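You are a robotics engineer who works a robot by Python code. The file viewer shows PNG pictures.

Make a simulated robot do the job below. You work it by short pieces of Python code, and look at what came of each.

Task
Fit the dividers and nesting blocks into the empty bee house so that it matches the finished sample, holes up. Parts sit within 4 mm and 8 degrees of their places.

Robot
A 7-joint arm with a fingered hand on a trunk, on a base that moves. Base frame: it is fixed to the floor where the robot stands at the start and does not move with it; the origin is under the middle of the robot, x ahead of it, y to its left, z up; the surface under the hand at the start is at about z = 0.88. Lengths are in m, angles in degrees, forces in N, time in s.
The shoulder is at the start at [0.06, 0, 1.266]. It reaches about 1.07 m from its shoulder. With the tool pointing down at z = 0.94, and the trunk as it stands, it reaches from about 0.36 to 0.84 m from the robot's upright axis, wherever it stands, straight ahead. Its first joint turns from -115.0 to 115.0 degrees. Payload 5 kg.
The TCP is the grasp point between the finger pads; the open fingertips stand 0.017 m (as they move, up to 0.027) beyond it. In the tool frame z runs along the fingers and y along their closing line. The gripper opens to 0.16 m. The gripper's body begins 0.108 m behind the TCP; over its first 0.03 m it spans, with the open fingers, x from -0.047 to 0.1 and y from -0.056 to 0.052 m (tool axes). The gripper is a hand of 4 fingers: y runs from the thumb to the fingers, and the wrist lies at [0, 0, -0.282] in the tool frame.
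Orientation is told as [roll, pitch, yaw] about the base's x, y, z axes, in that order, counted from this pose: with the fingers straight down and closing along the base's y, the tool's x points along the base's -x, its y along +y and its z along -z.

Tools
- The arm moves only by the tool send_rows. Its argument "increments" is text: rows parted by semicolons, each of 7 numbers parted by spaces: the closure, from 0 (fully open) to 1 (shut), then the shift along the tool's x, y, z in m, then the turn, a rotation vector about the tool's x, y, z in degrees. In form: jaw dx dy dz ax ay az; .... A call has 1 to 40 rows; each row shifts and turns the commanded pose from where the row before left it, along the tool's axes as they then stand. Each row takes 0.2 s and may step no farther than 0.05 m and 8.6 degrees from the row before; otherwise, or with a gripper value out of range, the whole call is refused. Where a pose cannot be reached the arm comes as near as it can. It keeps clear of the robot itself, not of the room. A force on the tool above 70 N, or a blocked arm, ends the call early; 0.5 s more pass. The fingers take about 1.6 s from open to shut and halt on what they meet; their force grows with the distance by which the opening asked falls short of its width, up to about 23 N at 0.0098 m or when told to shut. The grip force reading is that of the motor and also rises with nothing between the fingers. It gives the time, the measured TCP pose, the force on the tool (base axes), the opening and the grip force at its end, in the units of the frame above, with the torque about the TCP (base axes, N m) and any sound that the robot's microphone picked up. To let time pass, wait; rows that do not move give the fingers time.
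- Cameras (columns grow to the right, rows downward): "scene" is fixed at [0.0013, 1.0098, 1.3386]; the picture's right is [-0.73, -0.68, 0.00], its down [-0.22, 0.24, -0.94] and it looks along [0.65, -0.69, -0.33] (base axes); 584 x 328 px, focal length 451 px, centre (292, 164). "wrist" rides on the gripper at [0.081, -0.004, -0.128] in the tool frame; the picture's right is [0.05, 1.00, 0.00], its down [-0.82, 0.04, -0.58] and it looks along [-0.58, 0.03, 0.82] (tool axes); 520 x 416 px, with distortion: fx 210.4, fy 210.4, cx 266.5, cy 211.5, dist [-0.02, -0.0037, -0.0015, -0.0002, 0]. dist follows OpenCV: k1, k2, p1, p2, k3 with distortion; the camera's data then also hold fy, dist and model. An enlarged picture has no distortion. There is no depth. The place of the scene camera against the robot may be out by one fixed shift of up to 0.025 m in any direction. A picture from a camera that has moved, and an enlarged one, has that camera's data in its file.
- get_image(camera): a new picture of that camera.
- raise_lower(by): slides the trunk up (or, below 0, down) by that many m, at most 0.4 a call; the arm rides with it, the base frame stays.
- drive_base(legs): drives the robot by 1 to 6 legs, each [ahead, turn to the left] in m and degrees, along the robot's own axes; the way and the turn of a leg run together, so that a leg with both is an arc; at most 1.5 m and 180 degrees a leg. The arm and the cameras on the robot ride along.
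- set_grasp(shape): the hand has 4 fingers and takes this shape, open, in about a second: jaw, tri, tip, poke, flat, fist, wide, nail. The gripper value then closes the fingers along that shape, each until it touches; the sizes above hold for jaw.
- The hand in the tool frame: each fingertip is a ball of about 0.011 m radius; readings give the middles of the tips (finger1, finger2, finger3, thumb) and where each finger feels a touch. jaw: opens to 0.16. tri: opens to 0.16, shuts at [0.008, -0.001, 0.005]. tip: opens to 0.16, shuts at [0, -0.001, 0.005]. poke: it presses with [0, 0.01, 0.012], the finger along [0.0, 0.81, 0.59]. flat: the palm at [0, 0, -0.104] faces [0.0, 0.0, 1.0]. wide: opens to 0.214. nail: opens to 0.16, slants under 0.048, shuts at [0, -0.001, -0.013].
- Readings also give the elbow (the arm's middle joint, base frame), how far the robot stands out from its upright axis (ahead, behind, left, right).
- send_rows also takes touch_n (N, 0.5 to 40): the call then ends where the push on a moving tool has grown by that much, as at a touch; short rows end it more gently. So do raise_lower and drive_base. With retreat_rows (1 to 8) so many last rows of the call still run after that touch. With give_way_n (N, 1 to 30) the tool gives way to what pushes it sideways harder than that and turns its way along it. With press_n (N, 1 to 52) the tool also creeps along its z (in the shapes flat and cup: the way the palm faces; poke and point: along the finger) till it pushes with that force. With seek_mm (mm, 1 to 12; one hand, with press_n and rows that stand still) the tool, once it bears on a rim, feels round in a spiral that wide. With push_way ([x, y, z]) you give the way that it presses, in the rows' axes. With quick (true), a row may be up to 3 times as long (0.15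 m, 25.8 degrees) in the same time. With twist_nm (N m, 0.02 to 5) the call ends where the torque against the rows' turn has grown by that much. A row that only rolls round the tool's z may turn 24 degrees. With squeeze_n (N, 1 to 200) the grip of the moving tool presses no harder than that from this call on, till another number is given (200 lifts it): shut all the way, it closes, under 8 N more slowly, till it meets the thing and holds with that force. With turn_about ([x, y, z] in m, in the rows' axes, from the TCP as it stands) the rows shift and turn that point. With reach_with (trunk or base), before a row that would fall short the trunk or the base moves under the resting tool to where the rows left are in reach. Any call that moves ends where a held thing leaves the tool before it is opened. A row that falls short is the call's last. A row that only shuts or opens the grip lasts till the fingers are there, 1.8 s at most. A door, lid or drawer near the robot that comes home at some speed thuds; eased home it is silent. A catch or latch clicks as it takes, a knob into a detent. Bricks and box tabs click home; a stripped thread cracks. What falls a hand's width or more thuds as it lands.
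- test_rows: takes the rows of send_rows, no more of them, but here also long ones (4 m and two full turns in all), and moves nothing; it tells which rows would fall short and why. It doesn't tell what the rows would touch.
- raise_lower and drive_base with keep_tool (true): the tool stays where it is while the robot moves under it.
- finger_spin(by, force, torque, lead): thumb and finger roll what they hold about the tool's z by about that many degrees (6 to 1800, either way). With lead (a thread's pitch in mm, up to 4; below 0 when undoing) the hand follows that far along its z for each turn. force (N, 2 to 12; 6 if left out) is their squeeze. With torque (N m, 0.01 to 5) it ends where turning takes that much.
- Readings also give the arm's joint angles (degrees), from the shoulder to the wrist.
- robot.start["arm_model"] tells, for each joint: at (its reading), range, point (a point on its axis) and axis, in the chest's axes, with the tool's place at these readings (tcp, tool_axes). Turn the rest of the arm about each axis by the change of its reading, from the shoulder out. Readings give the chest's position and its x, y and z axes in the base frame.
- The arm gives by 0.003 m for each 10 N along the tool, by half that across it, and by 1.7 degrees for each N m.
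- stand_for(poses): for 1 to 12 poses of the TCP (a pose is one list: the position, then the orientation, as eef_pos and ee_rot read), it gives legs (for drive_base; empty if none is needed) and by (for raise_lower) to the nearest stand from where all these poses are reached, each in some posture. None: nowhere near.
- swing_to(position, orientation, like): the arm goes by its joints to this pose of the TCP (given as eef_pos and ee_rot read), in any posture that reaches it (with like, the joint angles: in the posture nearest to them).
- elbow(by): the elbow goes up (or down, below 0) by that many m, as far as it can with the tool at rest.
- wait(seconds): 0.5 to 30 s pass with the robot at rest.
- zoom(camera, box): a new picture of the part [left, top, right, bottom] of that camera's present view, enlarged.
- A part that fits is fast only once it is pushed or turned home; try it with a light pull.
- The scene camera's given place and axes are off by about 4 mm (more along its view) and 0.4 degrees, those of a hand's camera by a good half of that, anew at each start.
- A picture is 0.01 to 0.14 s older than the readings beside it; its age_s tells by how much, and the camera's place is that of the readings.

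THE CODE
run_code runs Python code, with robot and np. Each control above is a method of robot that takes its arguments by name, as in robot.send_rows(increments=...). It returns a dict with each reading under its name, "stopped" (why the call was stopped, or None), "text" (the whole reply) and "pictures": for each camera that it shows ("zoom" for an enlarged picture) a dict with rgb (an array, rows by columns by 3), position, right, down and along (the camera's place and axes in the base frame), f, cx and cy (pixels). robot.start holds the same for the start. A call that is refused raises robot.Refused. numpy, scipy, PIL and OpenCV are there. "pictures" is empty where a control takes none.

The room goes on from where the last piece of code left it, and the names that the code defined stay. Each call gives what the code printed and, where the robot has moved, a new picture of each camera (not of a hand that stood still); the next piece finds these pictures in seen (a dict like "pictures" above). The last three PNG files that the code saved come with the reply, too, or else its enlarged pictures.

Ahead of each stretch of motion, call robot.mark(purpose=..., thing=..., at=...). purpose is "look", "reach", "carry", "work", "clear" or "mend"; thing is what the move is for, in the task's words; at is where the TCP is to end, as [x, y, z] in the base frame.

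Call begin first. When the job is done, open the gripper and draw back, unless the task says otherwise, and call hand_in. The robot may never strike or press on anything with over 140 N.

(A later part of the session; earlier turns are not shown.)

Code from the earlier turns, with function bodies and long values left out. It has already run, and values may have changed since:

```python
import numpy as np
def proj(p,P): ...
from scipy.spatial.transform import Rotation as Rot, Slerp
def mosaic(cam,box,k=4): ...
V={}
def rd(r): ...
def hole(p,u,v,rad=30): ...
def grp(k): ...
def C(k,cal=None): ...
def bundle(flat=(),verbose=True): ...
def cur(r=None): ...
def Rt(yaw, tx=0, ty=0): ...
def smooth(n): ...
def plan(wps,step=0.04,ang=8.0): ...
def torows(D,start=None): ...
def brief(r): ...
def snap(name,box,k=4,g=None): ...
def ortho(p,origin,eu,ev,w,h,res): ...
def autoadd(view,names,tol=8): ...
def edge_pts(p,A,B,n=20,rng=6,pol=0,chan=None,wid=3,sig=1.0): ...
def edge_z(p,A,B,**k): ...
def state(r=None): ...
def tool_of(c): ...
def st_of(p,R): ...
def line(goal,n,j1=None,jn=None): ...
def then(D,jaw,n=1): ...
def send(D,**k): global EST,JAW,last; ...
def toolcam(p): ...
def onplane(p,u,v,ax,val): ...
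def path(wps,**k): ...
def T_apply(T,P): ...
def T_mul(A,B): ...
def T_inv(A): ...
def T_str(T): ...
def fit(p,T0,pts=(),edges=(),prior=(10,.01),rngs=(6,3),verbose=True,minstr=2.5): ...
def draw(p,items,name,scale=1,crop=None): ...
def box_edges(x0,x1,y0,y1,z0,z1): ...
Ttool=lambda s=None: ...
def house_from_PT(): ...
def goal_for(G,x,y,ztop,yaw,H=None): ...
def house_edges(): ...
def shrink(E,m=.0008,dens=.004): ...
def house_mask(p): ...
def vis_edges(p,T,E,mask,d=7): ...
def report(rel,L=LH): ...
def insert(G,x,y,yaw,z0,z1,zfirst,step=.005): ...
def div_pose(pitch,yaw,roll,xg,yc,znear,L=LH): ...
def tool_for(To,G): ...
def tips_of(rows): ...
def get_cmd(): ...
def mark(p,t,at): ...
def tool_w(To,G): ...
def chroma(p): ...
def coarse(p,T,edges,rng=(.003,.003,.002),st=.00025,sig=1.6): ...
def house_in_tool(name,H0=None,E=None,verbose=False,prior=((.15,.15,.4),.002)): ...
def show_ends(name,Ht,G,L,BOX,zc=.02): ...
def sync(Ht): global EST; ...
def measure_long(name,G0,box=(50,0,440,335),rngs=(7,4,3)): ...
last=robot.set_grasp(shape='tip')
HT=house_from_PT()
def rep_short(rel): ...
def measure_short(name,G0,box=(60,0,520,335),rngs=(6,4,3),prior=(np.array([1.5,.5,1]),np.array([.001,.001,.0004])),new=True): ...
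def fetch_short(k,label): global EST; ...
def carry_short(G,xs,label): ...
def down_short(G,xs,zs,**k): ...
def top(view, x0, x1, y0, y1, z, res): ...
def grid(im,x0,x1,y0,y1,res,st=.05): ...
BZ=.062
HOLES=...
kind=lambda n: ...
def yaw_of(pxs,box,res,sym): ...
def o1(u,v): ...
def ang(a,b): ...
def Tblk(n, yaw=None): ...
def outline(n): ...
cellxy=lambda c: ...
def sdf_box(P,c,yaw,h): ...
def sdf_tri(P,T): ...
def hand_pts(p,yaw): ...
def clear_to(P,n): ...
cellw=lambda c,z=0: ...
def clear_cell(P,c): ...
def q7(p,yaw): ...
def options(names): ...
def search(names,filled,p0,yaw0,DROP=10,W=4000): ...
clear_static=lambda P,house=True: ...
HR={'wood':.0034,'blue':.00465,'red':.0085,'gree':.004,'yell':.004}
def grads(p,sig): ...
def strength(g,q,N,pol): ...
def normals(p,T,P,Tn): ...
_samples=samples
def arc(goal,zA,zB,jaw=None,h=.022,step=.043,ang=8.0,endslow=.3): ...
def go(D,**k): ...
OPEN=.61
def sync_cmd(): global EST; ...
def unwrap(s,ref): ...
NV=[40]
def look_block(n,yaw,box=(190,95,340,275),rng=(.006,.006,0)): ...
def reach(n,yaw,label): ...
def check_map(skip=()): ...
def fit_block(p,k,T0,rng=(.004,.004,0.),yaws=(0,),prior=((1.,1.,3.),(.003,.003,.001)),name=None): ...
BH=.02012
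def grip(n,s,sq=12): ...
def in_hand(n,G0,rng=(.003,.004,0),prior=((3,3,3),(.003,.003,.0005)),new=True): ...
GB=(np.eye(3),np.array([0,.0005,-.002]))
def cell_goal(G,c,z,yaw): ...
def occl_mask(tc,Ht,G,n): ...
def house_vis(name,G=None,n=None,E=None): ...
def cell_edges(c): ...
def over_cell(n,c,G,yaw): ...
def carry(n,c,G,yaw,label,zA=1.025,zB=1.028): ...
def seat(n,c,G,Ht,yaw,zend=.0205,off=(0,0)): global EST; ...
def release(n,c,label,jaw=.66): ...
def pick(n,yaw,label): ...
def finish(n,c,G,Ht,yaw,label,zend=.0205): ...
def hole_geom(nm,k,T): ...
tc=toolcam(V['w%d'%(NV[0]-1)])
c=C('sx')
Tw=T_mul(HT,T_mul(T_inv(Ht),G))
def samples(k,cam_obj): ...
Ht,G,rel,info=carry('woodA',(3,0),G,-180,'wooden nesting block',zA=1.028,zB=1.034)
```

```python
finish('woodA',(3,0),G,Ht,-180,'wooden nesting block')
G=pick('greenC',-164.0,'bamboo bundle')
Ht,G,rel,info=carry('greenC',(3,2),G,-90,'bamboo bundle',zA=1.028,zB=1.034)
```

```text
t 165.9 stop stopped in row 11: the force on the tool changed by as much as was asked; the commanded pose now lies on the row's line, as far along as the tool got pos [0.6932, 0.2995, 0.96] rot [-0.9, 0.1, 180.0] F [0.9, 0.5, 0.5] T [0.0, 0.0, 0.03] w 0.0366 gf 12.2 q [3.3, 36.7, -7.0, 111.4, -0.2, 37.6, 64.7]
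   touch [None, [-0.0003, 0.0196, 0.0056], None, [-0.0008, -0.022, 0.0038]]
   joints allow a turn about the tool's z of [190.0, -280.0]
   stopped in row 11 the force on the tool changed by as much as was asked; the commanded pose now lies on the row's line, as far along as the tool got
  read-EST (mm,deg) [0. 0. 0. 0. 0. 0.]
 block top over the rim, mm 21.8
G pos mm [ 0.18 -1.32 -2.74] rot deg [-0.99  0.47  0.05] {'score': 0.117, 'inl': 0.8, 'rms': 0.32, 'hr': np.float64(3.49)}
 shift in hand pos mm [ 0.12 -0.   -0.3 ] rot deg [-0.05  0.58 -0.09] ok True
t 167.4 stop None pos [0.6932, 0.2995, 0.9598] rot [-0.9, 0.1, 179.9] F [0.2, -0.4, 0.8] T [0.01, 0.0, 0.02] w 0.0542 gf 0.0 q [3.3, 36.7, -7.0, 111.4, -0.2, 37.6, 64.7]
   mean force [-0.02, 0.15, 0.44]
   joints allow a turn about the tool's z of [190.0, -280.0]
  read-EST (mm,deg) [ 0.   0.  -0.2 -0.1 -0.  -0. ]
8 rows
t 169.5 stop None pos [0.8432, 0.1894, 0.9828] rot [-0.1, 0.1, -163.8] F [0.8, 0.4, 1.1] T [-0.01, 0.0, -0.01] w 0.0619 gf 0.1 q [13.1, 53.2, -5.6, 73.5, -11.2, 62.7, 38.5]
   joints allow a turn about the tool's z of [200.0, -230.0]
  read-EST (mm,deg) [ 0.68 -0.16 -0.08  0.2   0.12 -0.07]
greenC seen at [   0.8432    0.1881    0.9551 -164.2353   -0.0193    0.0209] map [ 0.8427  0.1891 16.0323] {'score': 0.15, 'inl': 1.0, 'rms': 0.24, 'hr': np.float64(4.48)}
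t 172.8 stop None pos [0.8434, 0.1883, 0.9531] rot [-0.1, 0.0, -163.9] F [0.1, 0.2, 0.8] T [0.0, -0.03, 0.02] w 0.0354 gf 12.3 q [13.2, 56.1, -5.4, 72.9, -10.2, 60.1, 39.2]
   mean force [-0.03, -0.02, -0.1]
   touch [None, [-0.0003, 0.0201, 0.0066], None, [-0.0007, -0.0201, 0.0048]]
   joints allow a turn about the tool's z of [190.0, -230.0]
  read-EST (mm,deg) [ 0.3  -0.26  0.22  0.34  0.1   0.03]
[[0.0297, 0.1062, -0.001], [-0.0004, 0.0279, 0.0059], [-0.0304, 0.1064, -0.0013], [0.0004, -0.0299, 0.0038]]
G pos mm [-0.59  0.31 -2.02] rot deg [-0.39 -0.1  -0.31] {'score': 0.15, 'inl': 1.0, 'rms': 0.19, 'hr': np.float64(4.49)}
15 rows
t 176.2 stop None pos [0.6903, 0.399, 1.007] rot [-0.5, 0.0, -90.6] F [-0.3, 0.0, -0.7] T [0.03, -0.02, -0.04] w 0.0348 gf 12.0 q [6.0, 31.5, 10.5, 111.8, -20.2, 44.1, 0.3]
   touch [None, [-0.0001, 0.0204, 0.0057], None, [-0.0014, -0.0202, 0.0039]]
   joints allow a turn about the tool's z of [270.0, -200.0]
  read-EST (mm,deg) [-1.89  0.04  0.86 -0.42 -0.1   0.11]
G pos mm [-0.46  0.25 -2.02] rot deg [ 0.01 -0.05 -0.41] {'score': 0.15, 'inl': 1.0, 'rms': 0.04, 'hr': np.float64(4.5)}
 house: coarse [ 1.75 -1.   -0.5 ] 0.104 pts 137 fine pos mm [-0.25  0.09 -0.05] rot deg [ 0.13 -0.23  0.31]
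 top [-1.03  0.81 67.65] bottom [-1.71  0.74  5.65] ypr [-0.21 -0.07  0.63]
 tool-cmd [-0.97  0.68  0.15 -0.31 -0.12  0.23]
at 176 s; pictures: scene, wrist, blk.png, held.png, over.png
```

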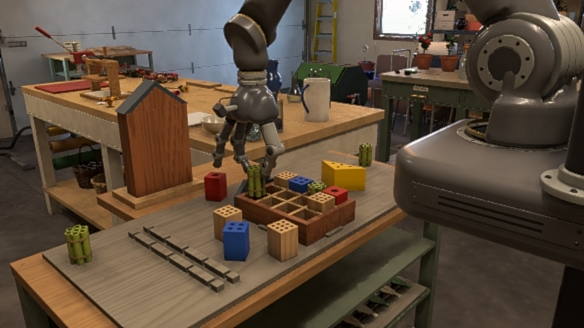

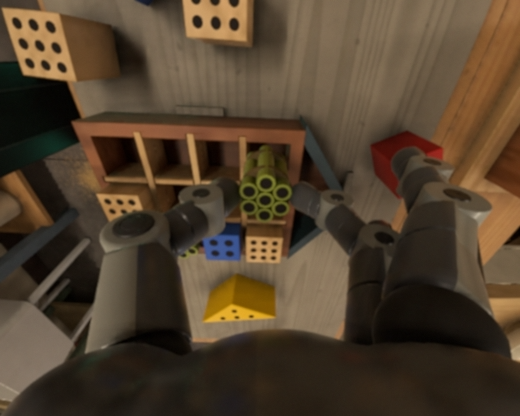

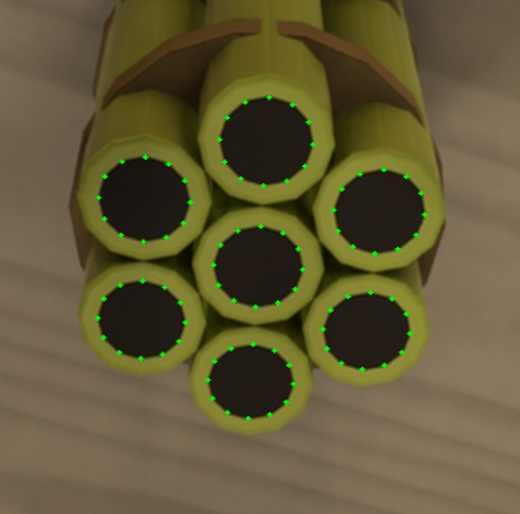

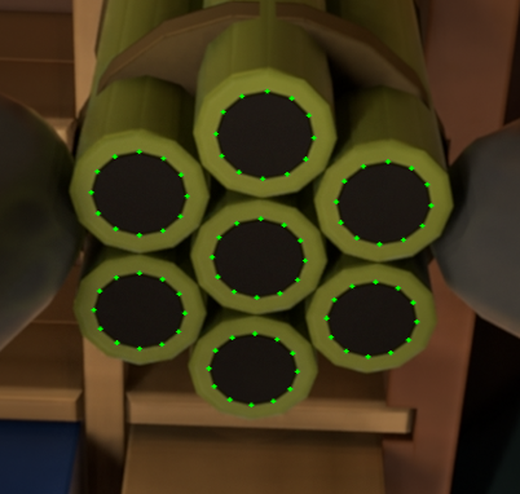

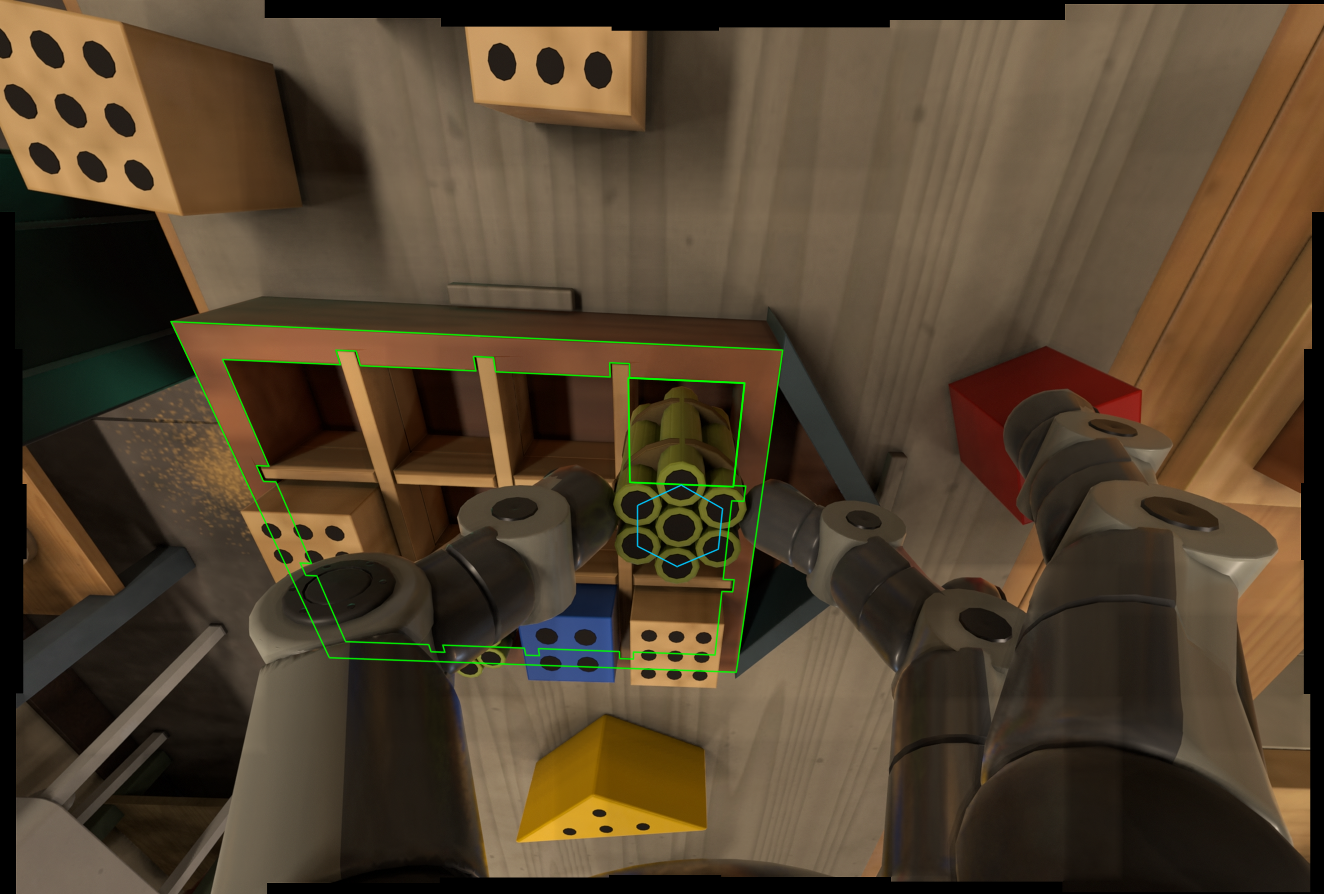

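```python
finish('greenC',(3,2),G,Ht,-90,'bamboo bundle')
G=pick('greenD',-91.2,'bamboo bundle')
Ht,G,rel,info=carry('greenD',(0,2),G,-90,'bamboo bundle',zA=1.02,zB=1.034)
```

```text
t 179.2 stop stopped in row 11: the force on the tool changed by as much as was asked; the commanded pose now lies on the row's line, as far along as the tool got pos [0.6941, 0.3978, 0.9603] rot [0.2, 0.0, -89.8] F [0.0, -0.3, 1.5] T [0.02, 0.01, 0.0] w 0.0348 gf 12.4 q [5.1, 36.5, 9.2, 112.1, -19.9, 37.1, 2.9]
   touch [None, [0.0005, 0.02, 0.0059], None, [-0.001, -0.02, 0.004]]
   joints allow a turn about the tool's z of [260.0, -200.0]
   stopped in row 11 the force on the tool changed by as much as was asked; the commanded pose now lies on the row's line, as far along as the tool got
  read-EST (mm,deg) [0. 0. 0. 0. 0. 0.]
 block top over the rim, mm 21.7
G pos mm [-0.46  0.29 -2.04] rot deg [ 0.13 -0.02 -0.46] {'score': 0.15, 'inl': 1.0, 'rms': 0.21, 'hr': np.float64(4.5)}
 shift in hand pos mm [ 0.01  0.04 -0.02] rot deg [ 0.12  0.03 -0.05] ok True
t 180.7 stop None pos [0.6942, 0.3978, 0.96] rot [0.2, 0.0, -89.9] F [0.0, -0.3, 0.2] T [0.0, 0.01, -0.01] w 0.0542 gf 0.0 q [5.1, 36.5, 9.2, 112.1, -19.9, 37.0, 2.9]
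   mean force [-0.15, 0.08, 0.28]
   joints allow a turn about the tool's z of [260.0, -200.0]
  read-EST (mm,deg) [ 0.1  0.  -0.3 -0.1 -0.  -0. ]
12 rows
t 183.6 stop None pos [0.795, 0.7504, 0.9832] rot [0.2, 0.0, -91.1] F [0.6, -0.4, 0.0] T [-0.01, -0.01, 0.02] w 0.0618 gf 0.0 q [-27.6, 59.8, 7.7, 60.6, -27.3, 70.5, 18.4]
   joints allow a turn about the tool's z of [200.0, -200.0]
  read-EST (mm,deg) [ 1.4   0.83  0.32  0.1  -0.   -0.2 ]
greenD seen at [  0.7947   0.7485   0.9548 -90.3658   0.003    0.0047] map [ 0.7941  0.7496 28.8425] {'score': 0.15, 'inl': 1.0, 'rms': 0.22, 'hr': np.float64(4.47)}
t 186.6 stop None pos [0.7947, 0.7499, 0.9529] rot [0.2, 0.2, -90.6] F [-0.8, 0.0, -0.1] T [0.0, -0.02, -0.02] w 0.0364 gf 12.0 q [-27.5, 62.2, 7.8, 60.6, -26.7, 67.4, 19.0]
   mean force [-0.12, -0.2, 0.07]
   touch [None, [0.0013, 0.0193, 0.0059], None, [-0.0001, -0.0226, 0.0033]]
   joints allow a turn about the tool's z of [200.0, -200.0]
  read-EST (mm,deg) [ 0.5   1.43  0.02 -0.23  0.2  -0.2 ]
[[0.0296, 0.109, -0.0023], [0.0002, 0.0276, 0.006], [-0.0304, 0.1054, -0.0003], [-0.0002, -0.0322, 0.0047]]
G pos mm [ 0.46 -1.   -2.37] rot deg [-0.67 -0.27 -0.51] {'score': 0.15, 'inl': 1.0, 'rms': 0.23, 'hr': np.float64(4.5)}
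15 rows
t 190.2 stop None pos [0.5505, 0.3983, 1.0042] rot [-0.7, 0.5, -90.6] F [0.0, -0.1, -0.4] T [0.0, 0.03, -0.02] w 0.0361 gf 11.6 q [3.6, 17.3, 7.8, 136.7, -11.9, 30.9, 1.4]
   touch [None, [0.0009, 0.019, 0.0064], None, [0.0002, -0.0218, 0.0041]]
   joints allow a turn about the tool's z of [280.0, -210.0]
  read-EST (mm,deg) [ 0.42  0.72 -1.58 -0.22  0.23  0.03]
G pos mm [ 0.51 -0.78 -2.59] rot deg [-0.56 -0.19 -0.66] {'score': 0.15, 'inl': 1.0, 'rms': 0.23, 'hr': np.float64(4.5)}
 house: coarse [ 0.25 -0.5  -0.5 ] 0.085 pts 133 fine pos mm [0.07 0.11 0.01] rot deg [-0.05  0.11  0.15]
 top [-0.11  0.55 68.11] bottom [-0.11  0.7   6.11] ypr [ 0.    0.14 -0.  ]
 tool-cmd [-0.33  0.51  0.4  -0.15  0.05 -0.11]
at 190 s; pictures: scene, wrist, blk.png, held.png, over.png
```

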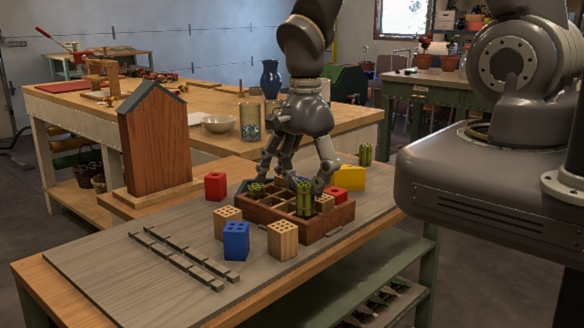

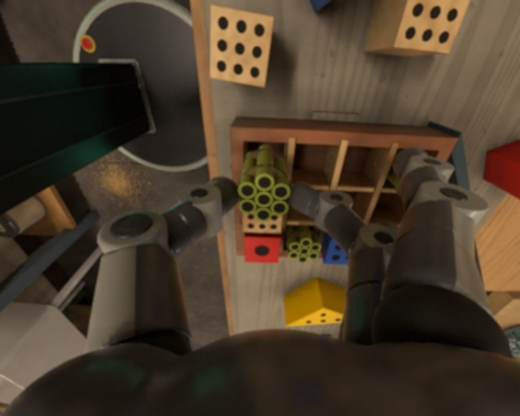

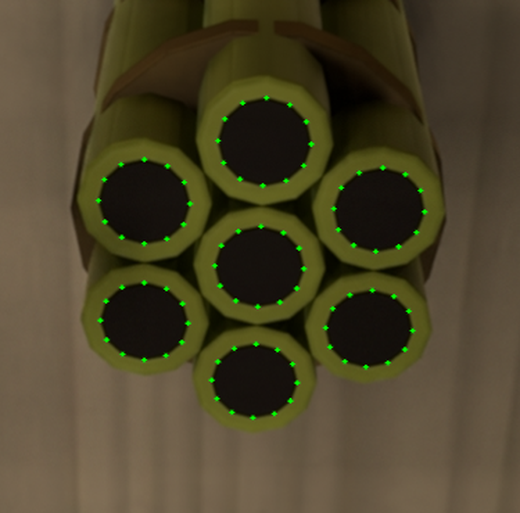

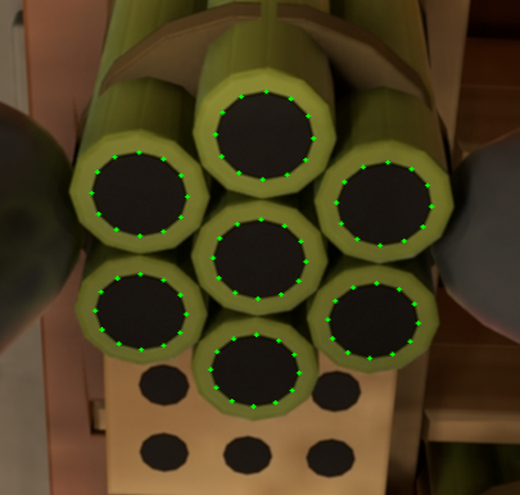

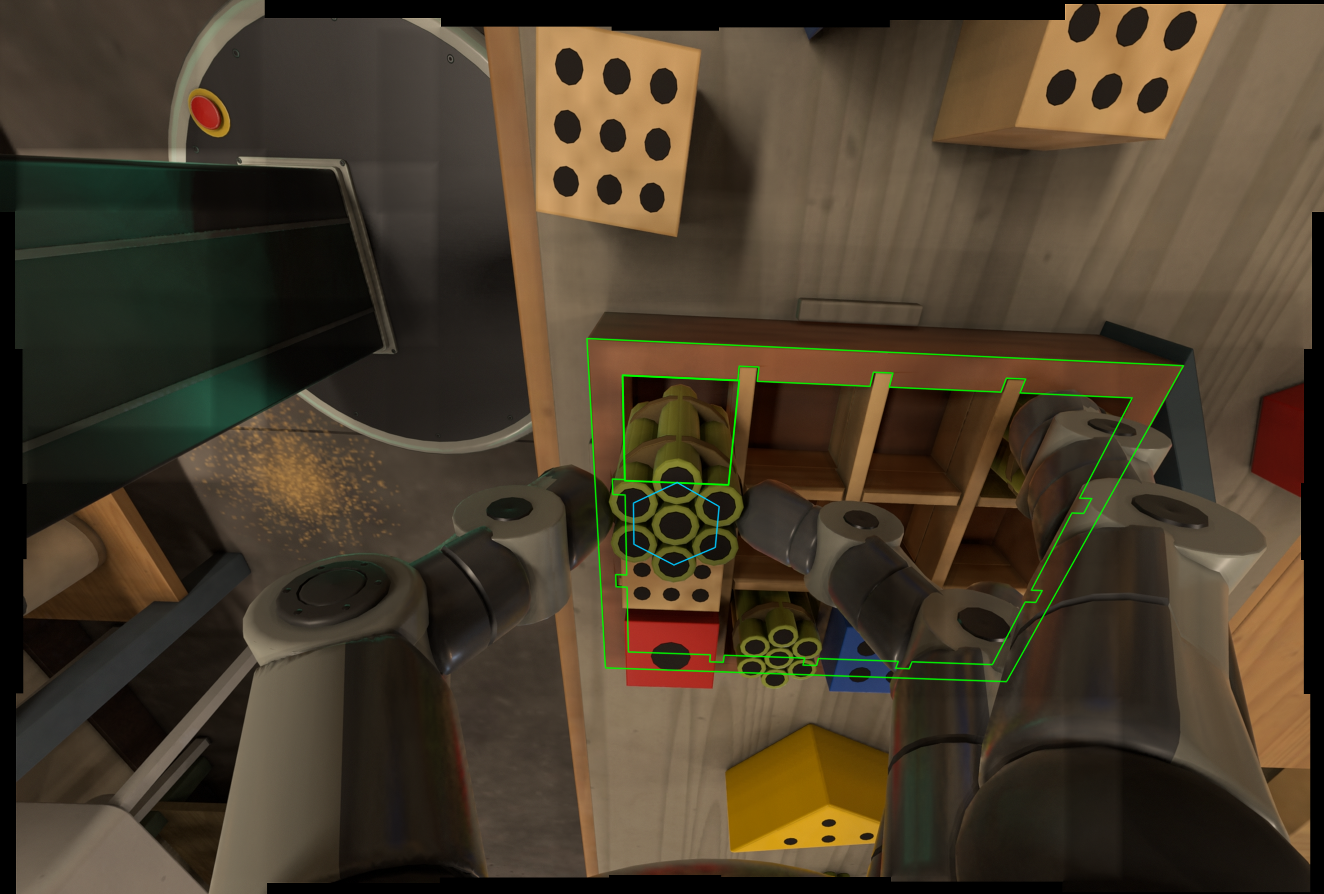

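```python
finish('greenD',(0,2),G,Ht,-90,'bamboo bundle')
```

```text
t 193.2 stop stopped in row 11: the force on the tool changed by as much as was asked; the commanded pose now lies on the row's line, as far along as the tool got pos [0.5507, 0.3964, 0.9604] rot [-0.6, 0.4, -90.6] F [-0.1, -0.7, 0.9] T [0.03, -0.04, -0.02] w 0.036 gf 12.2 q [2.0, 24.6, 6.0, 136.6, -11.6, 22.5, 5.3]
   touch [None, [0.0008, 0.0208, 0.0061], None, [0.0003, -0.0212, 0.0026]]
   joints allow a turn about the tool's z of [270.0, -220.0]
   stopped in row 11 the force on the tool changed by as much as was asked; the commanded pose now lies on the row's line, as far along as the tool got
  read-EST (mm,deg) [0. 0. 0. 0. 0. 0.]
 block top over the rim, mm 22.3
G pos mm [ 0.53 -0.06 -2.75] rot deg [ 0.61 -0.36 -0.74] {'score': 0.15, 'inl': 1.0, 'rms': 0.21, 'hr': np.float64(4.49)}
 shift in hand pos mm [ 0.01  0.72 -0.15] rot deg [ 1.16 -0.16 -0.08] ok True
t 194.7 stop None pos [0.5508, 0.3965, 0.9602] rot [-0.7, 0.4, -90.6] F [0.3, -0.7, 0.1] T [0.0, -0.02, -0.01] w 0.0556 gf 0.0 q [2.0, 24.7, 6.0, 136.6, -11.6, 22.5, 5.3]
   mean force [-0.07, -0.04, 0.48]
   joints allow a turn about the tool's z of [270.0, -220.0]
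  read-EST (mm,deg) [ 0.1  0.1 -0.2  0.   0.   0.1]
at 195 s; pictures: scene, wrist, held.png
```

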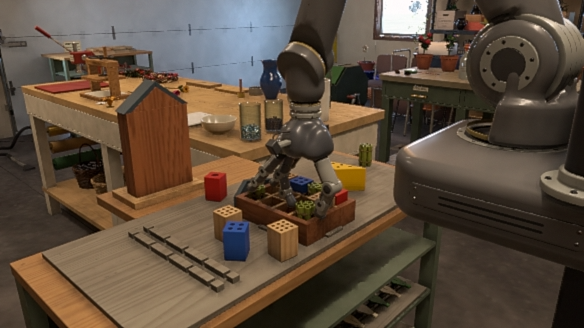

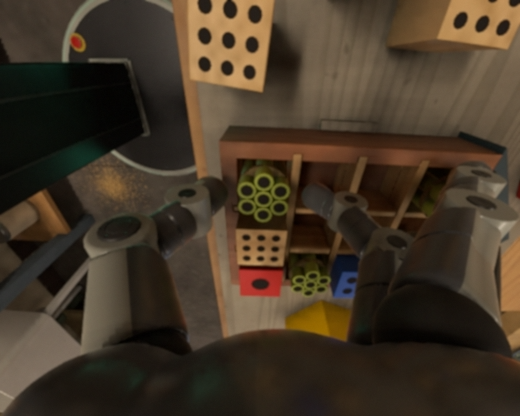

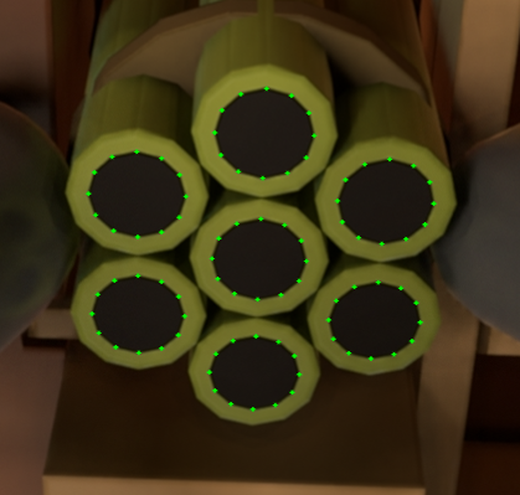

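```python
G=pick('woodD',-1.2,'drilled wooden block')
Ht,G,rel,info=carry('woodD',(2,2),G,0,'drilled wooden block',zA=1.028,zB=1.034)
```

```text
14 rows
t 198.0 stop None pos [0.6548, 0.5124, 0.9815] rot [0.0, 0.3, -0.9] F [0.2, 0.0, 0.4] T [-0.03, 0.0, -0.02] w 0.0616 gf 0.0 q [4.8, 34.7, 25.4, 114.9, -35.3, 41.6, -61.8]
   joints allow a turn about the tool's z of [340.0, -130.0]
  read-EST (mm,deg) [ 0.03  0.68 -1.38  0.3   0.    0.3 ]
woodD seen at [ 0.6541  0.5118  0.9555 -1.6276  0.0057 -0.7204] map [ 0.6548  0.5122 88.8136] {'score': 0.107, 'inl': 0.97, 'rms': 0.49, 'hr': np.float64(3.46)}
t 200.8 stop None pos [0.654, 0.5123, 0.9517] rot [0.0, 0.3, -1.5] F [0.2, -0.8, 0.3] T [-0.02, 0.01, -0.02] w 0.037 gf 11.7 q [3.1, 38.0, 23.1, 115.0, -36.4, 37.6, -58.3]
   mean force [-0.18, -0.03, -0.24]
   touch [None, [0.0001, 0.0201, 0.006], None, [-0.0002, -0.0199, 0.0034]]
   joints allow a turn about the tool's z of [340.0, -130.0]
  read-EST (mm,deg) [-0.09  1.02 -1.18  0.13  0.01  0.3 ]
[[0.0296, 0.1128, -0.0045], [0.0001, 0.0284, 0.0065], [-0.0302, 0.1155, -0.0068], [-0.0004, -0.0297, 0.0049]]
G pos mm [-0.38  0.59 -3.04] rot deg [ 0.22 -0.5  -0.3 ] {'score': 0.105, 'inl': 0.88, 'rms': 0.54, 'hr': np.float64(3.47)}
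8 rows
t 202.8 stop None pos [0.6441, 0.398, 1.0036] rot [0.2, 0.5, -0.4] F [-0.1, 0.0, 0.4] T [-0.02, -0.01, 0.01] w 0.0357 gf 11.9 q [19.5, 28.9, 25.9, 120.7, -31.6, 40.9, -77.9]
   touch [None, [0.0001, 0.0204, 0.006], None, [0.0, -0.02, 0.0042]]
   joints allow a turn about the tool's z of [360.0, -110.0]
  read-EST (mm,deg) [-0.21  0.32 -1.53 -0.24 -0.01  0.  ]
G pos mm [-0.36  0.68 -3.  ] rot deg [ 0.28 -0.37 -0.26] {'score': 0.129, 'inl': 0.89, 'rms': 0.49, 'hr': np.float64(3.47)}
 house: coarse [ 0.5  -0.25  1.  ] 0.104 pts 52 fine pos mm [-0.01 -0.05  0.1 ] rot deg [ 0.22 -0.4   0.09]
 top [ 0.04  0.62 66.01] bottom [-0.54  0.32  4.02] ypr [-0.13 -0.28  0.53]
 tool-cmd [ 0.03  0.51 -1.45 -0.09 -0.22  0.4 ]
at 203 s; pictures: scene, wrist, blk.png, held.png, over.png
```

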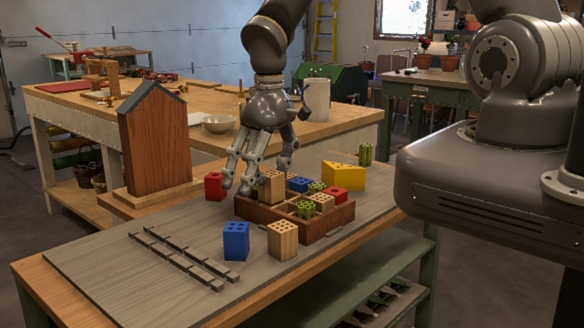

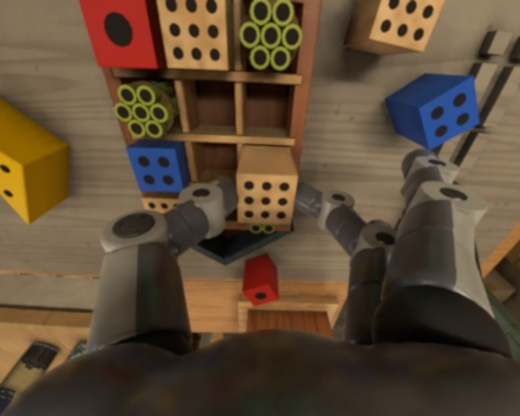

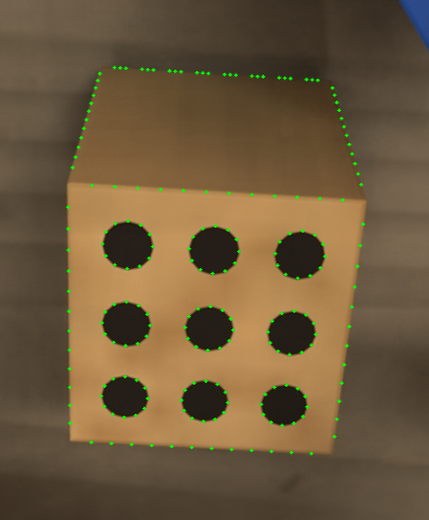

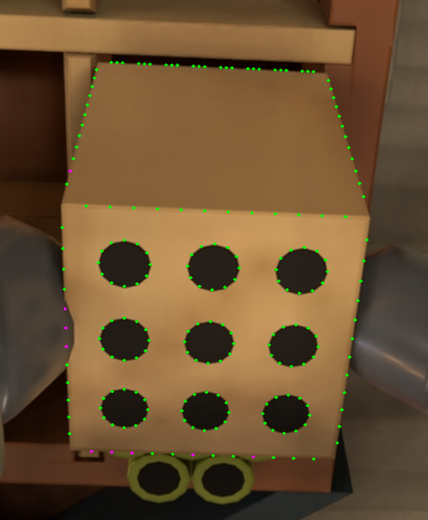

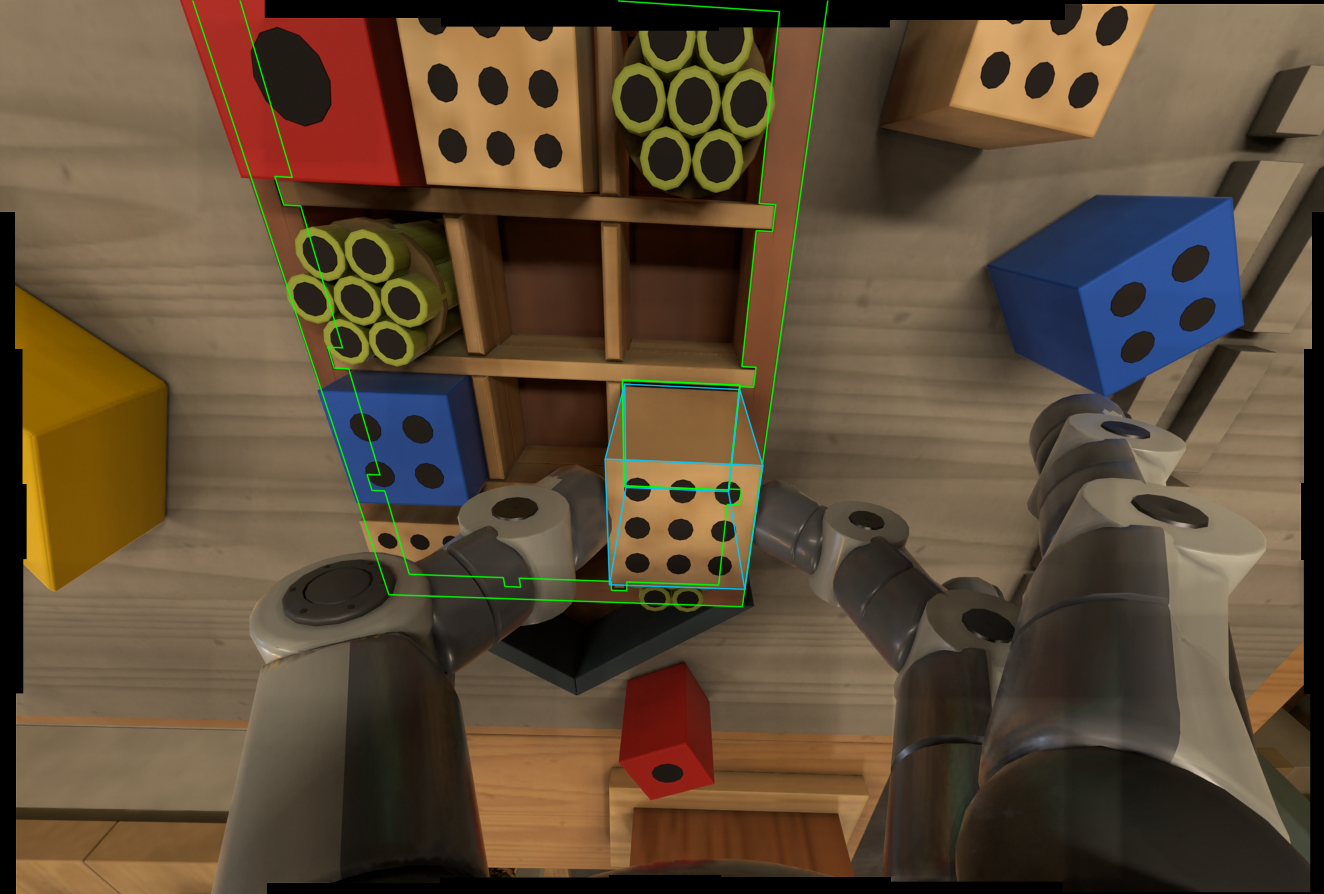

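```python
finish('woodD',(2,2),G,Ht,0,'drilled wooden block')
```

```text
t 205.9 stop stopped in row 11: the force on the tool changed by as much as was asked; the commanded pose now lies on the row's line, as far along as the tool got pos [0.6448, 0.3985, 0.9605] rot [0.3, 0.1, 0.1] F [0.4, 1.0, 1.1] T [-0.06, -0.03, 0.02] w 0.0361 gf 11.6 q [17.0, 34.1, 22.7, 120.9, -33.7, 34.3, -73.5]
   touch [None, [0.0006, 0.0191, 0.0065], None, [0.0001, -0.0195, 0.0047]]
   joints allow a turn about the tool's z of [360.0, -120.0]
   stopped in row 11 the force on the tool changed by as much as was asked; the commanded pose now lies on the row's line, as far along as the tool got
  read-EST (mm,deg) [0. 0. 0. 0. 0. 0.]
 block top over the rim, mm 22.8
G pos mm [-0.29  0.69 -3.27] rot deg [ 0.38  0.55 -0.33] {'score': 0.112, 'inl': 0.76, 'rms': 0.33, 'hr': np.float64(3.48)}
 shift in hand pos mm [ 0.07  0.   -0.26] rot deg [ 0.1   0.92 -0.08] ok True
t 207.4 stop None pos [0.6449, 0.3986, 0.9603] rot [0.4, 0.1, 0.1] F [-0.2, -0.1, 0.2] T [-0.04, 0.01, 0.01] w 0.0541 gf 0.0 q [17.0, 34.1, 22.7, 120.9, -33.7, 34.3, -73.5]
   mean force [0.14, 0.08, 0.49]
   joints allow a turn about the tool's z of [360.0, -120.0]
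  read-EST (mm,deg) [ 0.1  0.1 -0.2  0.   0.1  0. ]
at 207 s; pictures: scene, wrist, held.png
```

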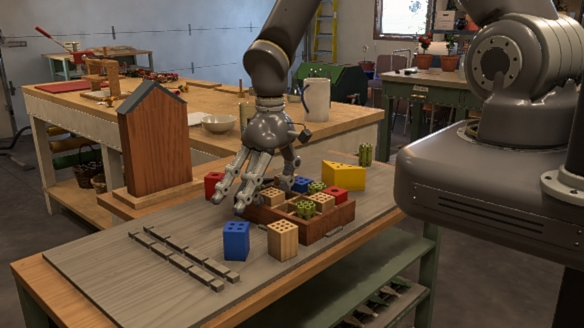

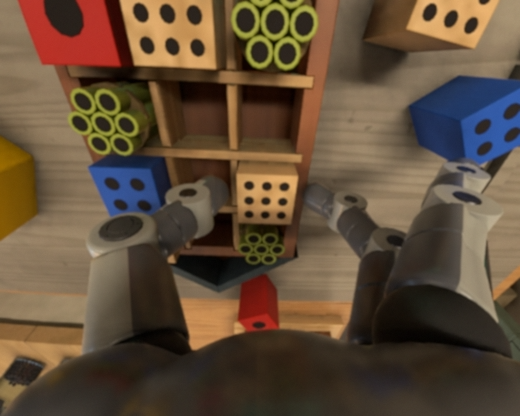

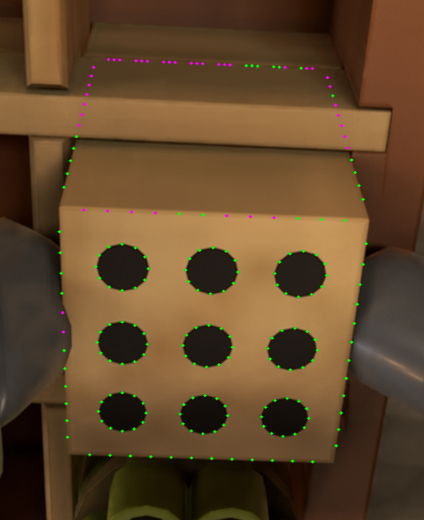

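```python
G=pick('blueB',37.3,'blue block')
Ht,G,rel,info=carry('blueB',(1,2),G,0,'blue block',zA=1.028,zB=1.034)
print(last['fingertips'])
```

```text
8 rows
t 209.5 stop None pos [0.5899, 0.5445, 0.9829] rot [-0.1, 0.0, 37.0] F [-0.1, 0.3, -0.8] T [0.0, -0.01, 0.0] w 0.0618 gf 0.1 q [5.1, 31.7, 32.5, 123.9, -41.7, 37.9, -84.4]
   joints allow a turn about the tool's z of [360.0, -100.0]
  read-EST (mm,deg) [-0.28 -0.3   0.02 -0.3  -0.08 -0.06]
blueB seen at [ 0.5887  0.5449  0.9557 37.6756  0.3965 -0.3146] map [ 0.5899  0.5452 37.3394] {'score': 0.104, 'inl': 0.99, 'rms': 0.42, 'hr': np.float64(4.89)}
t 212.3 stop None pos [0.5898, 0.5451, 0.952] rot [0.2, 0.0, 37.5] F [-0.6, 0.7, -0.2] T [0.03, -0.01, 0.01] w 0.0364 gf 12.0 q [2.7, 35.3, 29.4, 123.8, -44.1, 33.9, -81.0]
   mean force [0.0, -0.33, 0.11]
   touch [None, [0.0012, 0.0203, 0.0061], None, [0.001, -0.0209, 0.0037]]
   joints allow a turn about the tool's z of [360.0, -100.0]
  read-EST (mm,deg) [ 0.75  0.63 -0.88 -0.18  0.16  0.12]
[[0.0302, 0.1136, -0.0058], [0.0002, 0.0265, 0.0058], [-0.0301, 0.1144, -0.0075], [-0.0007, -0.0308, 0.0038]]
G pos mm [ 0.39 -0.14 -3.08] rot deg [ 0.33 -0.63 -0.02] {'score': 0.102, 'inl': 0.9, 'rms': 0.48, 'hr': np.float64(4.88)}
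10 rows
t 214.7 stop None pos [0.5978, 0.3981, 1.0039] rot [0.4, 0.7, 0.3] F [-0.1, -0.3, -1.0] T [-0.01, -0.02, 0.0] w 0.036 gf 12.1 q [21.0, 24.3, 27.0, 128.7, -29.4, 36.7, -77.2]
   touch [None, [-0.0004, 0.0198, 0.0064], None, [0.0001, -0.021, 0.0046]]
   joints allow a turn about the tool's z of [360.0, -120.0]
  read-EST (mm,deg) [ 0.53 -0.21 -1.18  0.18  0.07  0.07]
G pos mm [ 0.4  -0.13 -3.23] rot deg [ 0.17 -0.45  0.02] {'score': 0.127, 'inl': 0.96, 'rms': 0.46, 'hr': np.float64(4.89)}
 house: coarse [ 0.   -0.25  0.5 ] 0.1 pts 102 fine pos mm [ 0.08 -0.16 -0.11] rot deg [-0.27 -0.04 -0.12]
 top [-0.15  0.05 67.5 ] bottom [-0.39  0.51  5.5 ] ypr [0.09 0.43 0.23]
 tool-cmd [-0.14  0.06 -0.15  0.13  0.26  0.05]
[[0.0296, 0.0955, 0.0045], [0.0002, 0.0265, 0.0058], [-0.0299, 0.097, 0.0046], [-0.0007, -0.0308, 0.0038]]
at 215 s; pictures: scene, wrist, blk.png, held.png, over.png
```

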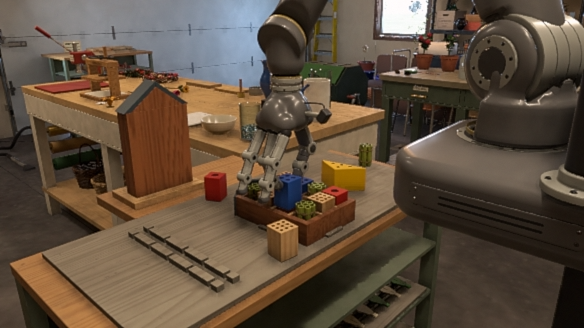

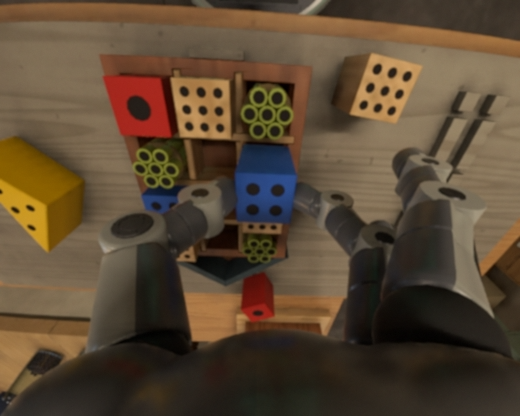

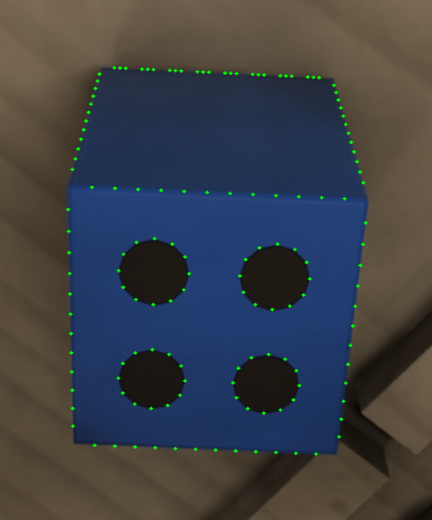

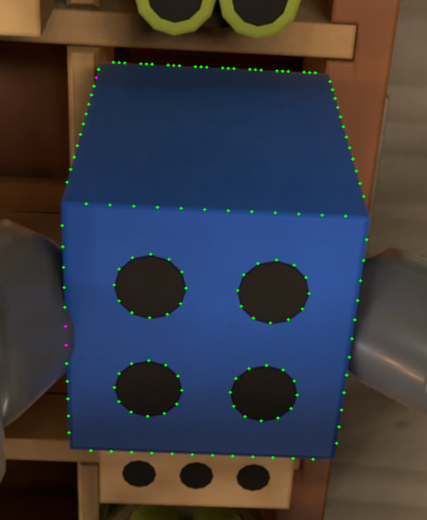

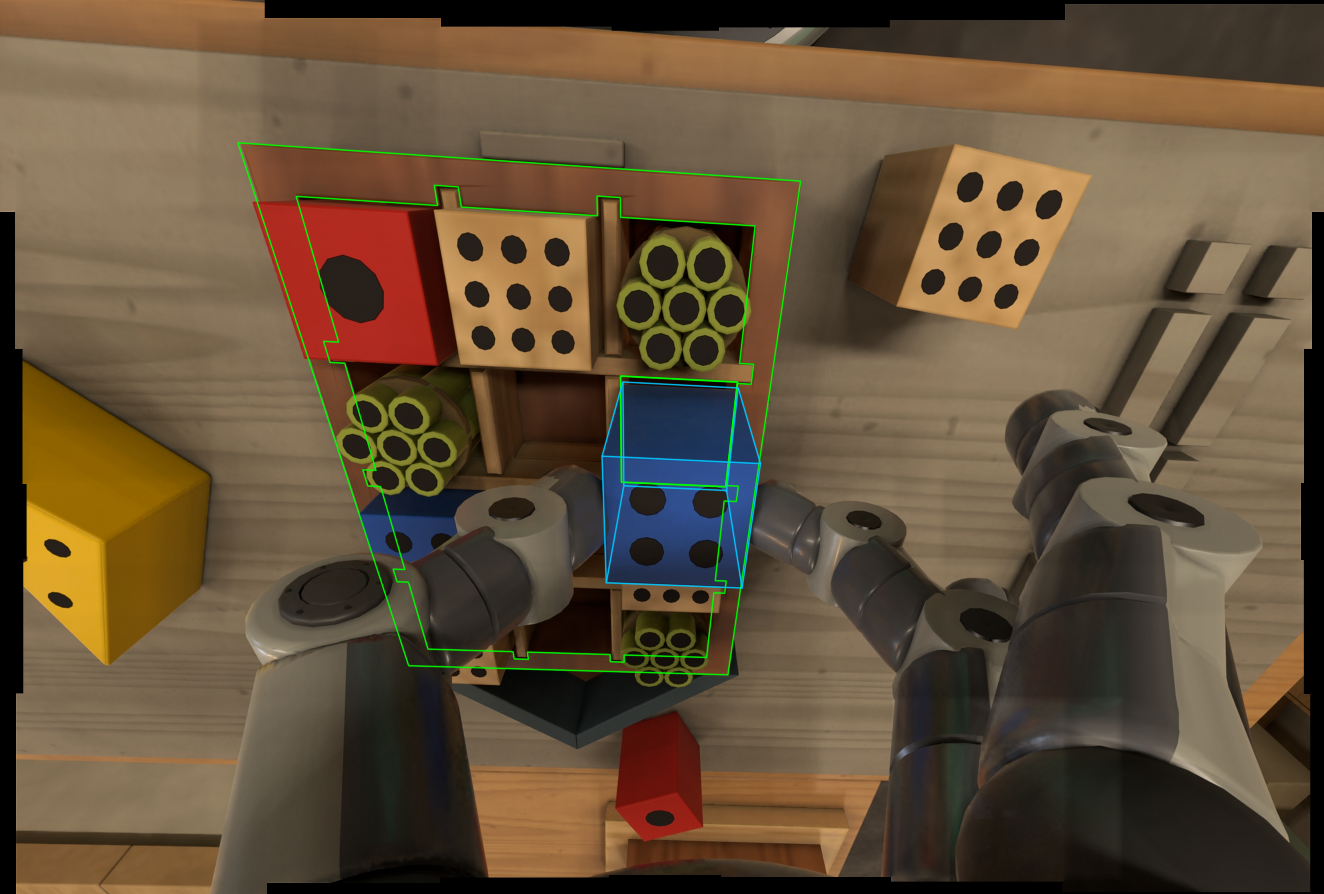

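```python
finish('blueB',(1,2),G,Ht,0,'blue block')
check_map()
for yw in(-68.4,):
    gr=unwrap(tool_w(Tblk('greenA',yw),GB),yw); print(gr)
    sync_cmd(); D=arc(gr+[0,0,.03,0,0,0],.987,.987,OPEN); print(np.round(D,3)); print(robot.test_rows(increments=torows(D))['text'])
```

```text
t 217.7 stop stopped in row 11: the force on the tool changed by as much as was asked; the commanded pose now lies on the row's line, as far along as the tool got pos [0.5974, 0.3978, 0.9597] rot [0.0, 0.2, 0.3] F [-0.5, 0.3, 0.8] T [-0.02, -0.02, 0.02] w 0.0365 gf 12.1 q [16.3, 30.0, 21.9, 129.0, -33.3, 29.4, -69.9]
   touch [None, [0.0004, 0.0203, 0.0063], None, [0.0004, -0.0217, 0.0039]]
   joints allow a turn about the tool's z of [360.0, -120.0]
   stopped in row 11 the force on the tool changed by as much as was asked; the commanded pose now lies on the row's line, as far along as the tool got
  read-EST (mm,deg) [0. 0. 0. 0. 0. 0.]
 block top over the rim, mm 22.3
G pos mm [ 0.42 -0.25 -3.54] rot deg [-0.14 -0.24 -0.05] {'score': 0.102, 'inl': 0.72, 'rms': 0.35, 'hr': np.float64(4.9)}
 shift in hand pos mm [ 0.01 -0.12 -0.32] rot deg [-0.31  0.21 -0.07] ok True
t 219.2 stop None pos [0.5974, 0.3978, 0.9595] rot [0.0, 0.2, 0.3] F [-1.0, 0.2, -1.0] T [0.04, -0.03, 0.0] w 0.054 gf 0.1 q [16.3, 30.0, 21.9, 129.0, -33.3, 29.3, -69.9]
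   mean force [-0.23, -0.13, 0.47]
   joints allow a turn about the tool's z of [360.0, -120.0]
  read-EST (mm,deg) [ 0.   0.  -0.2  0.   0.   0. ]
hole darkness [('greenA', 31), ('woodC', 39), ('redB', 34), ('yellow', 39)]
[  0.7093  -0.0547   0.9529 -68.4      0.       0.    ]
[[  0.597   0.398   0.96    0.045  -0.091   0.387   0.66 ]
 [  0.597   0.398   0.972   0.045  -0.091   0.387   0.66 ]
 [  0.599   0.392   0.991  -0.793  -0.09    0.382   0.648]
 [  0.606   0.361   0.997  -5.478  -0.084   0.355   0.635]
 [  0.616   0.322   1.    -11.388  -0.076   0.322   0.622]
 [  0.626   0.282   1.002 -17.406  -0.068   0.288   0.61 ]
 [  0.636   0.243   1.003 -23.428  -0.06    0.254   0.61 ]
 [  0.646   0.203   1.003 -29.451  -0.052   0.22    0.61 ]
 [  0.655   0.163   1.003 -35.475  -0.044   0.186   0.61 ]
 [  0.665   0.123   1.003 -41.499  -0.036   0.152   0.61 ]
 [  0.675   0.083   1.002 -47.522  -0.028   0.118   0.61 ]
 [  0.685   0.044   1.001 -53.542  -0.02    0.084   0.61 ]
 [  0.695   0.004   0.999 -59.462  -0.012   0.05    0.61 ]
 [  0.702  -0.027   0.995 -64.2    -0.006   0.024   0.61 ]
 [  0.708  -0.048   0.991 -67.43   -0.001   0.005   0.61 ]
 [  0.709  -0.055   0.983 -68.4     0.      0.      0.61 ]]
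every row is in reach
fingertips at the last pose, as now bent (base frame): [[0.813, 0.019, 0.997], [0.744, -0.041, 0.977], [0.836, -0.037, 0.997], [0.672, -0.069, 0.979]]
at 219 s; pictures: scene, wrist, held.png, map.png
```

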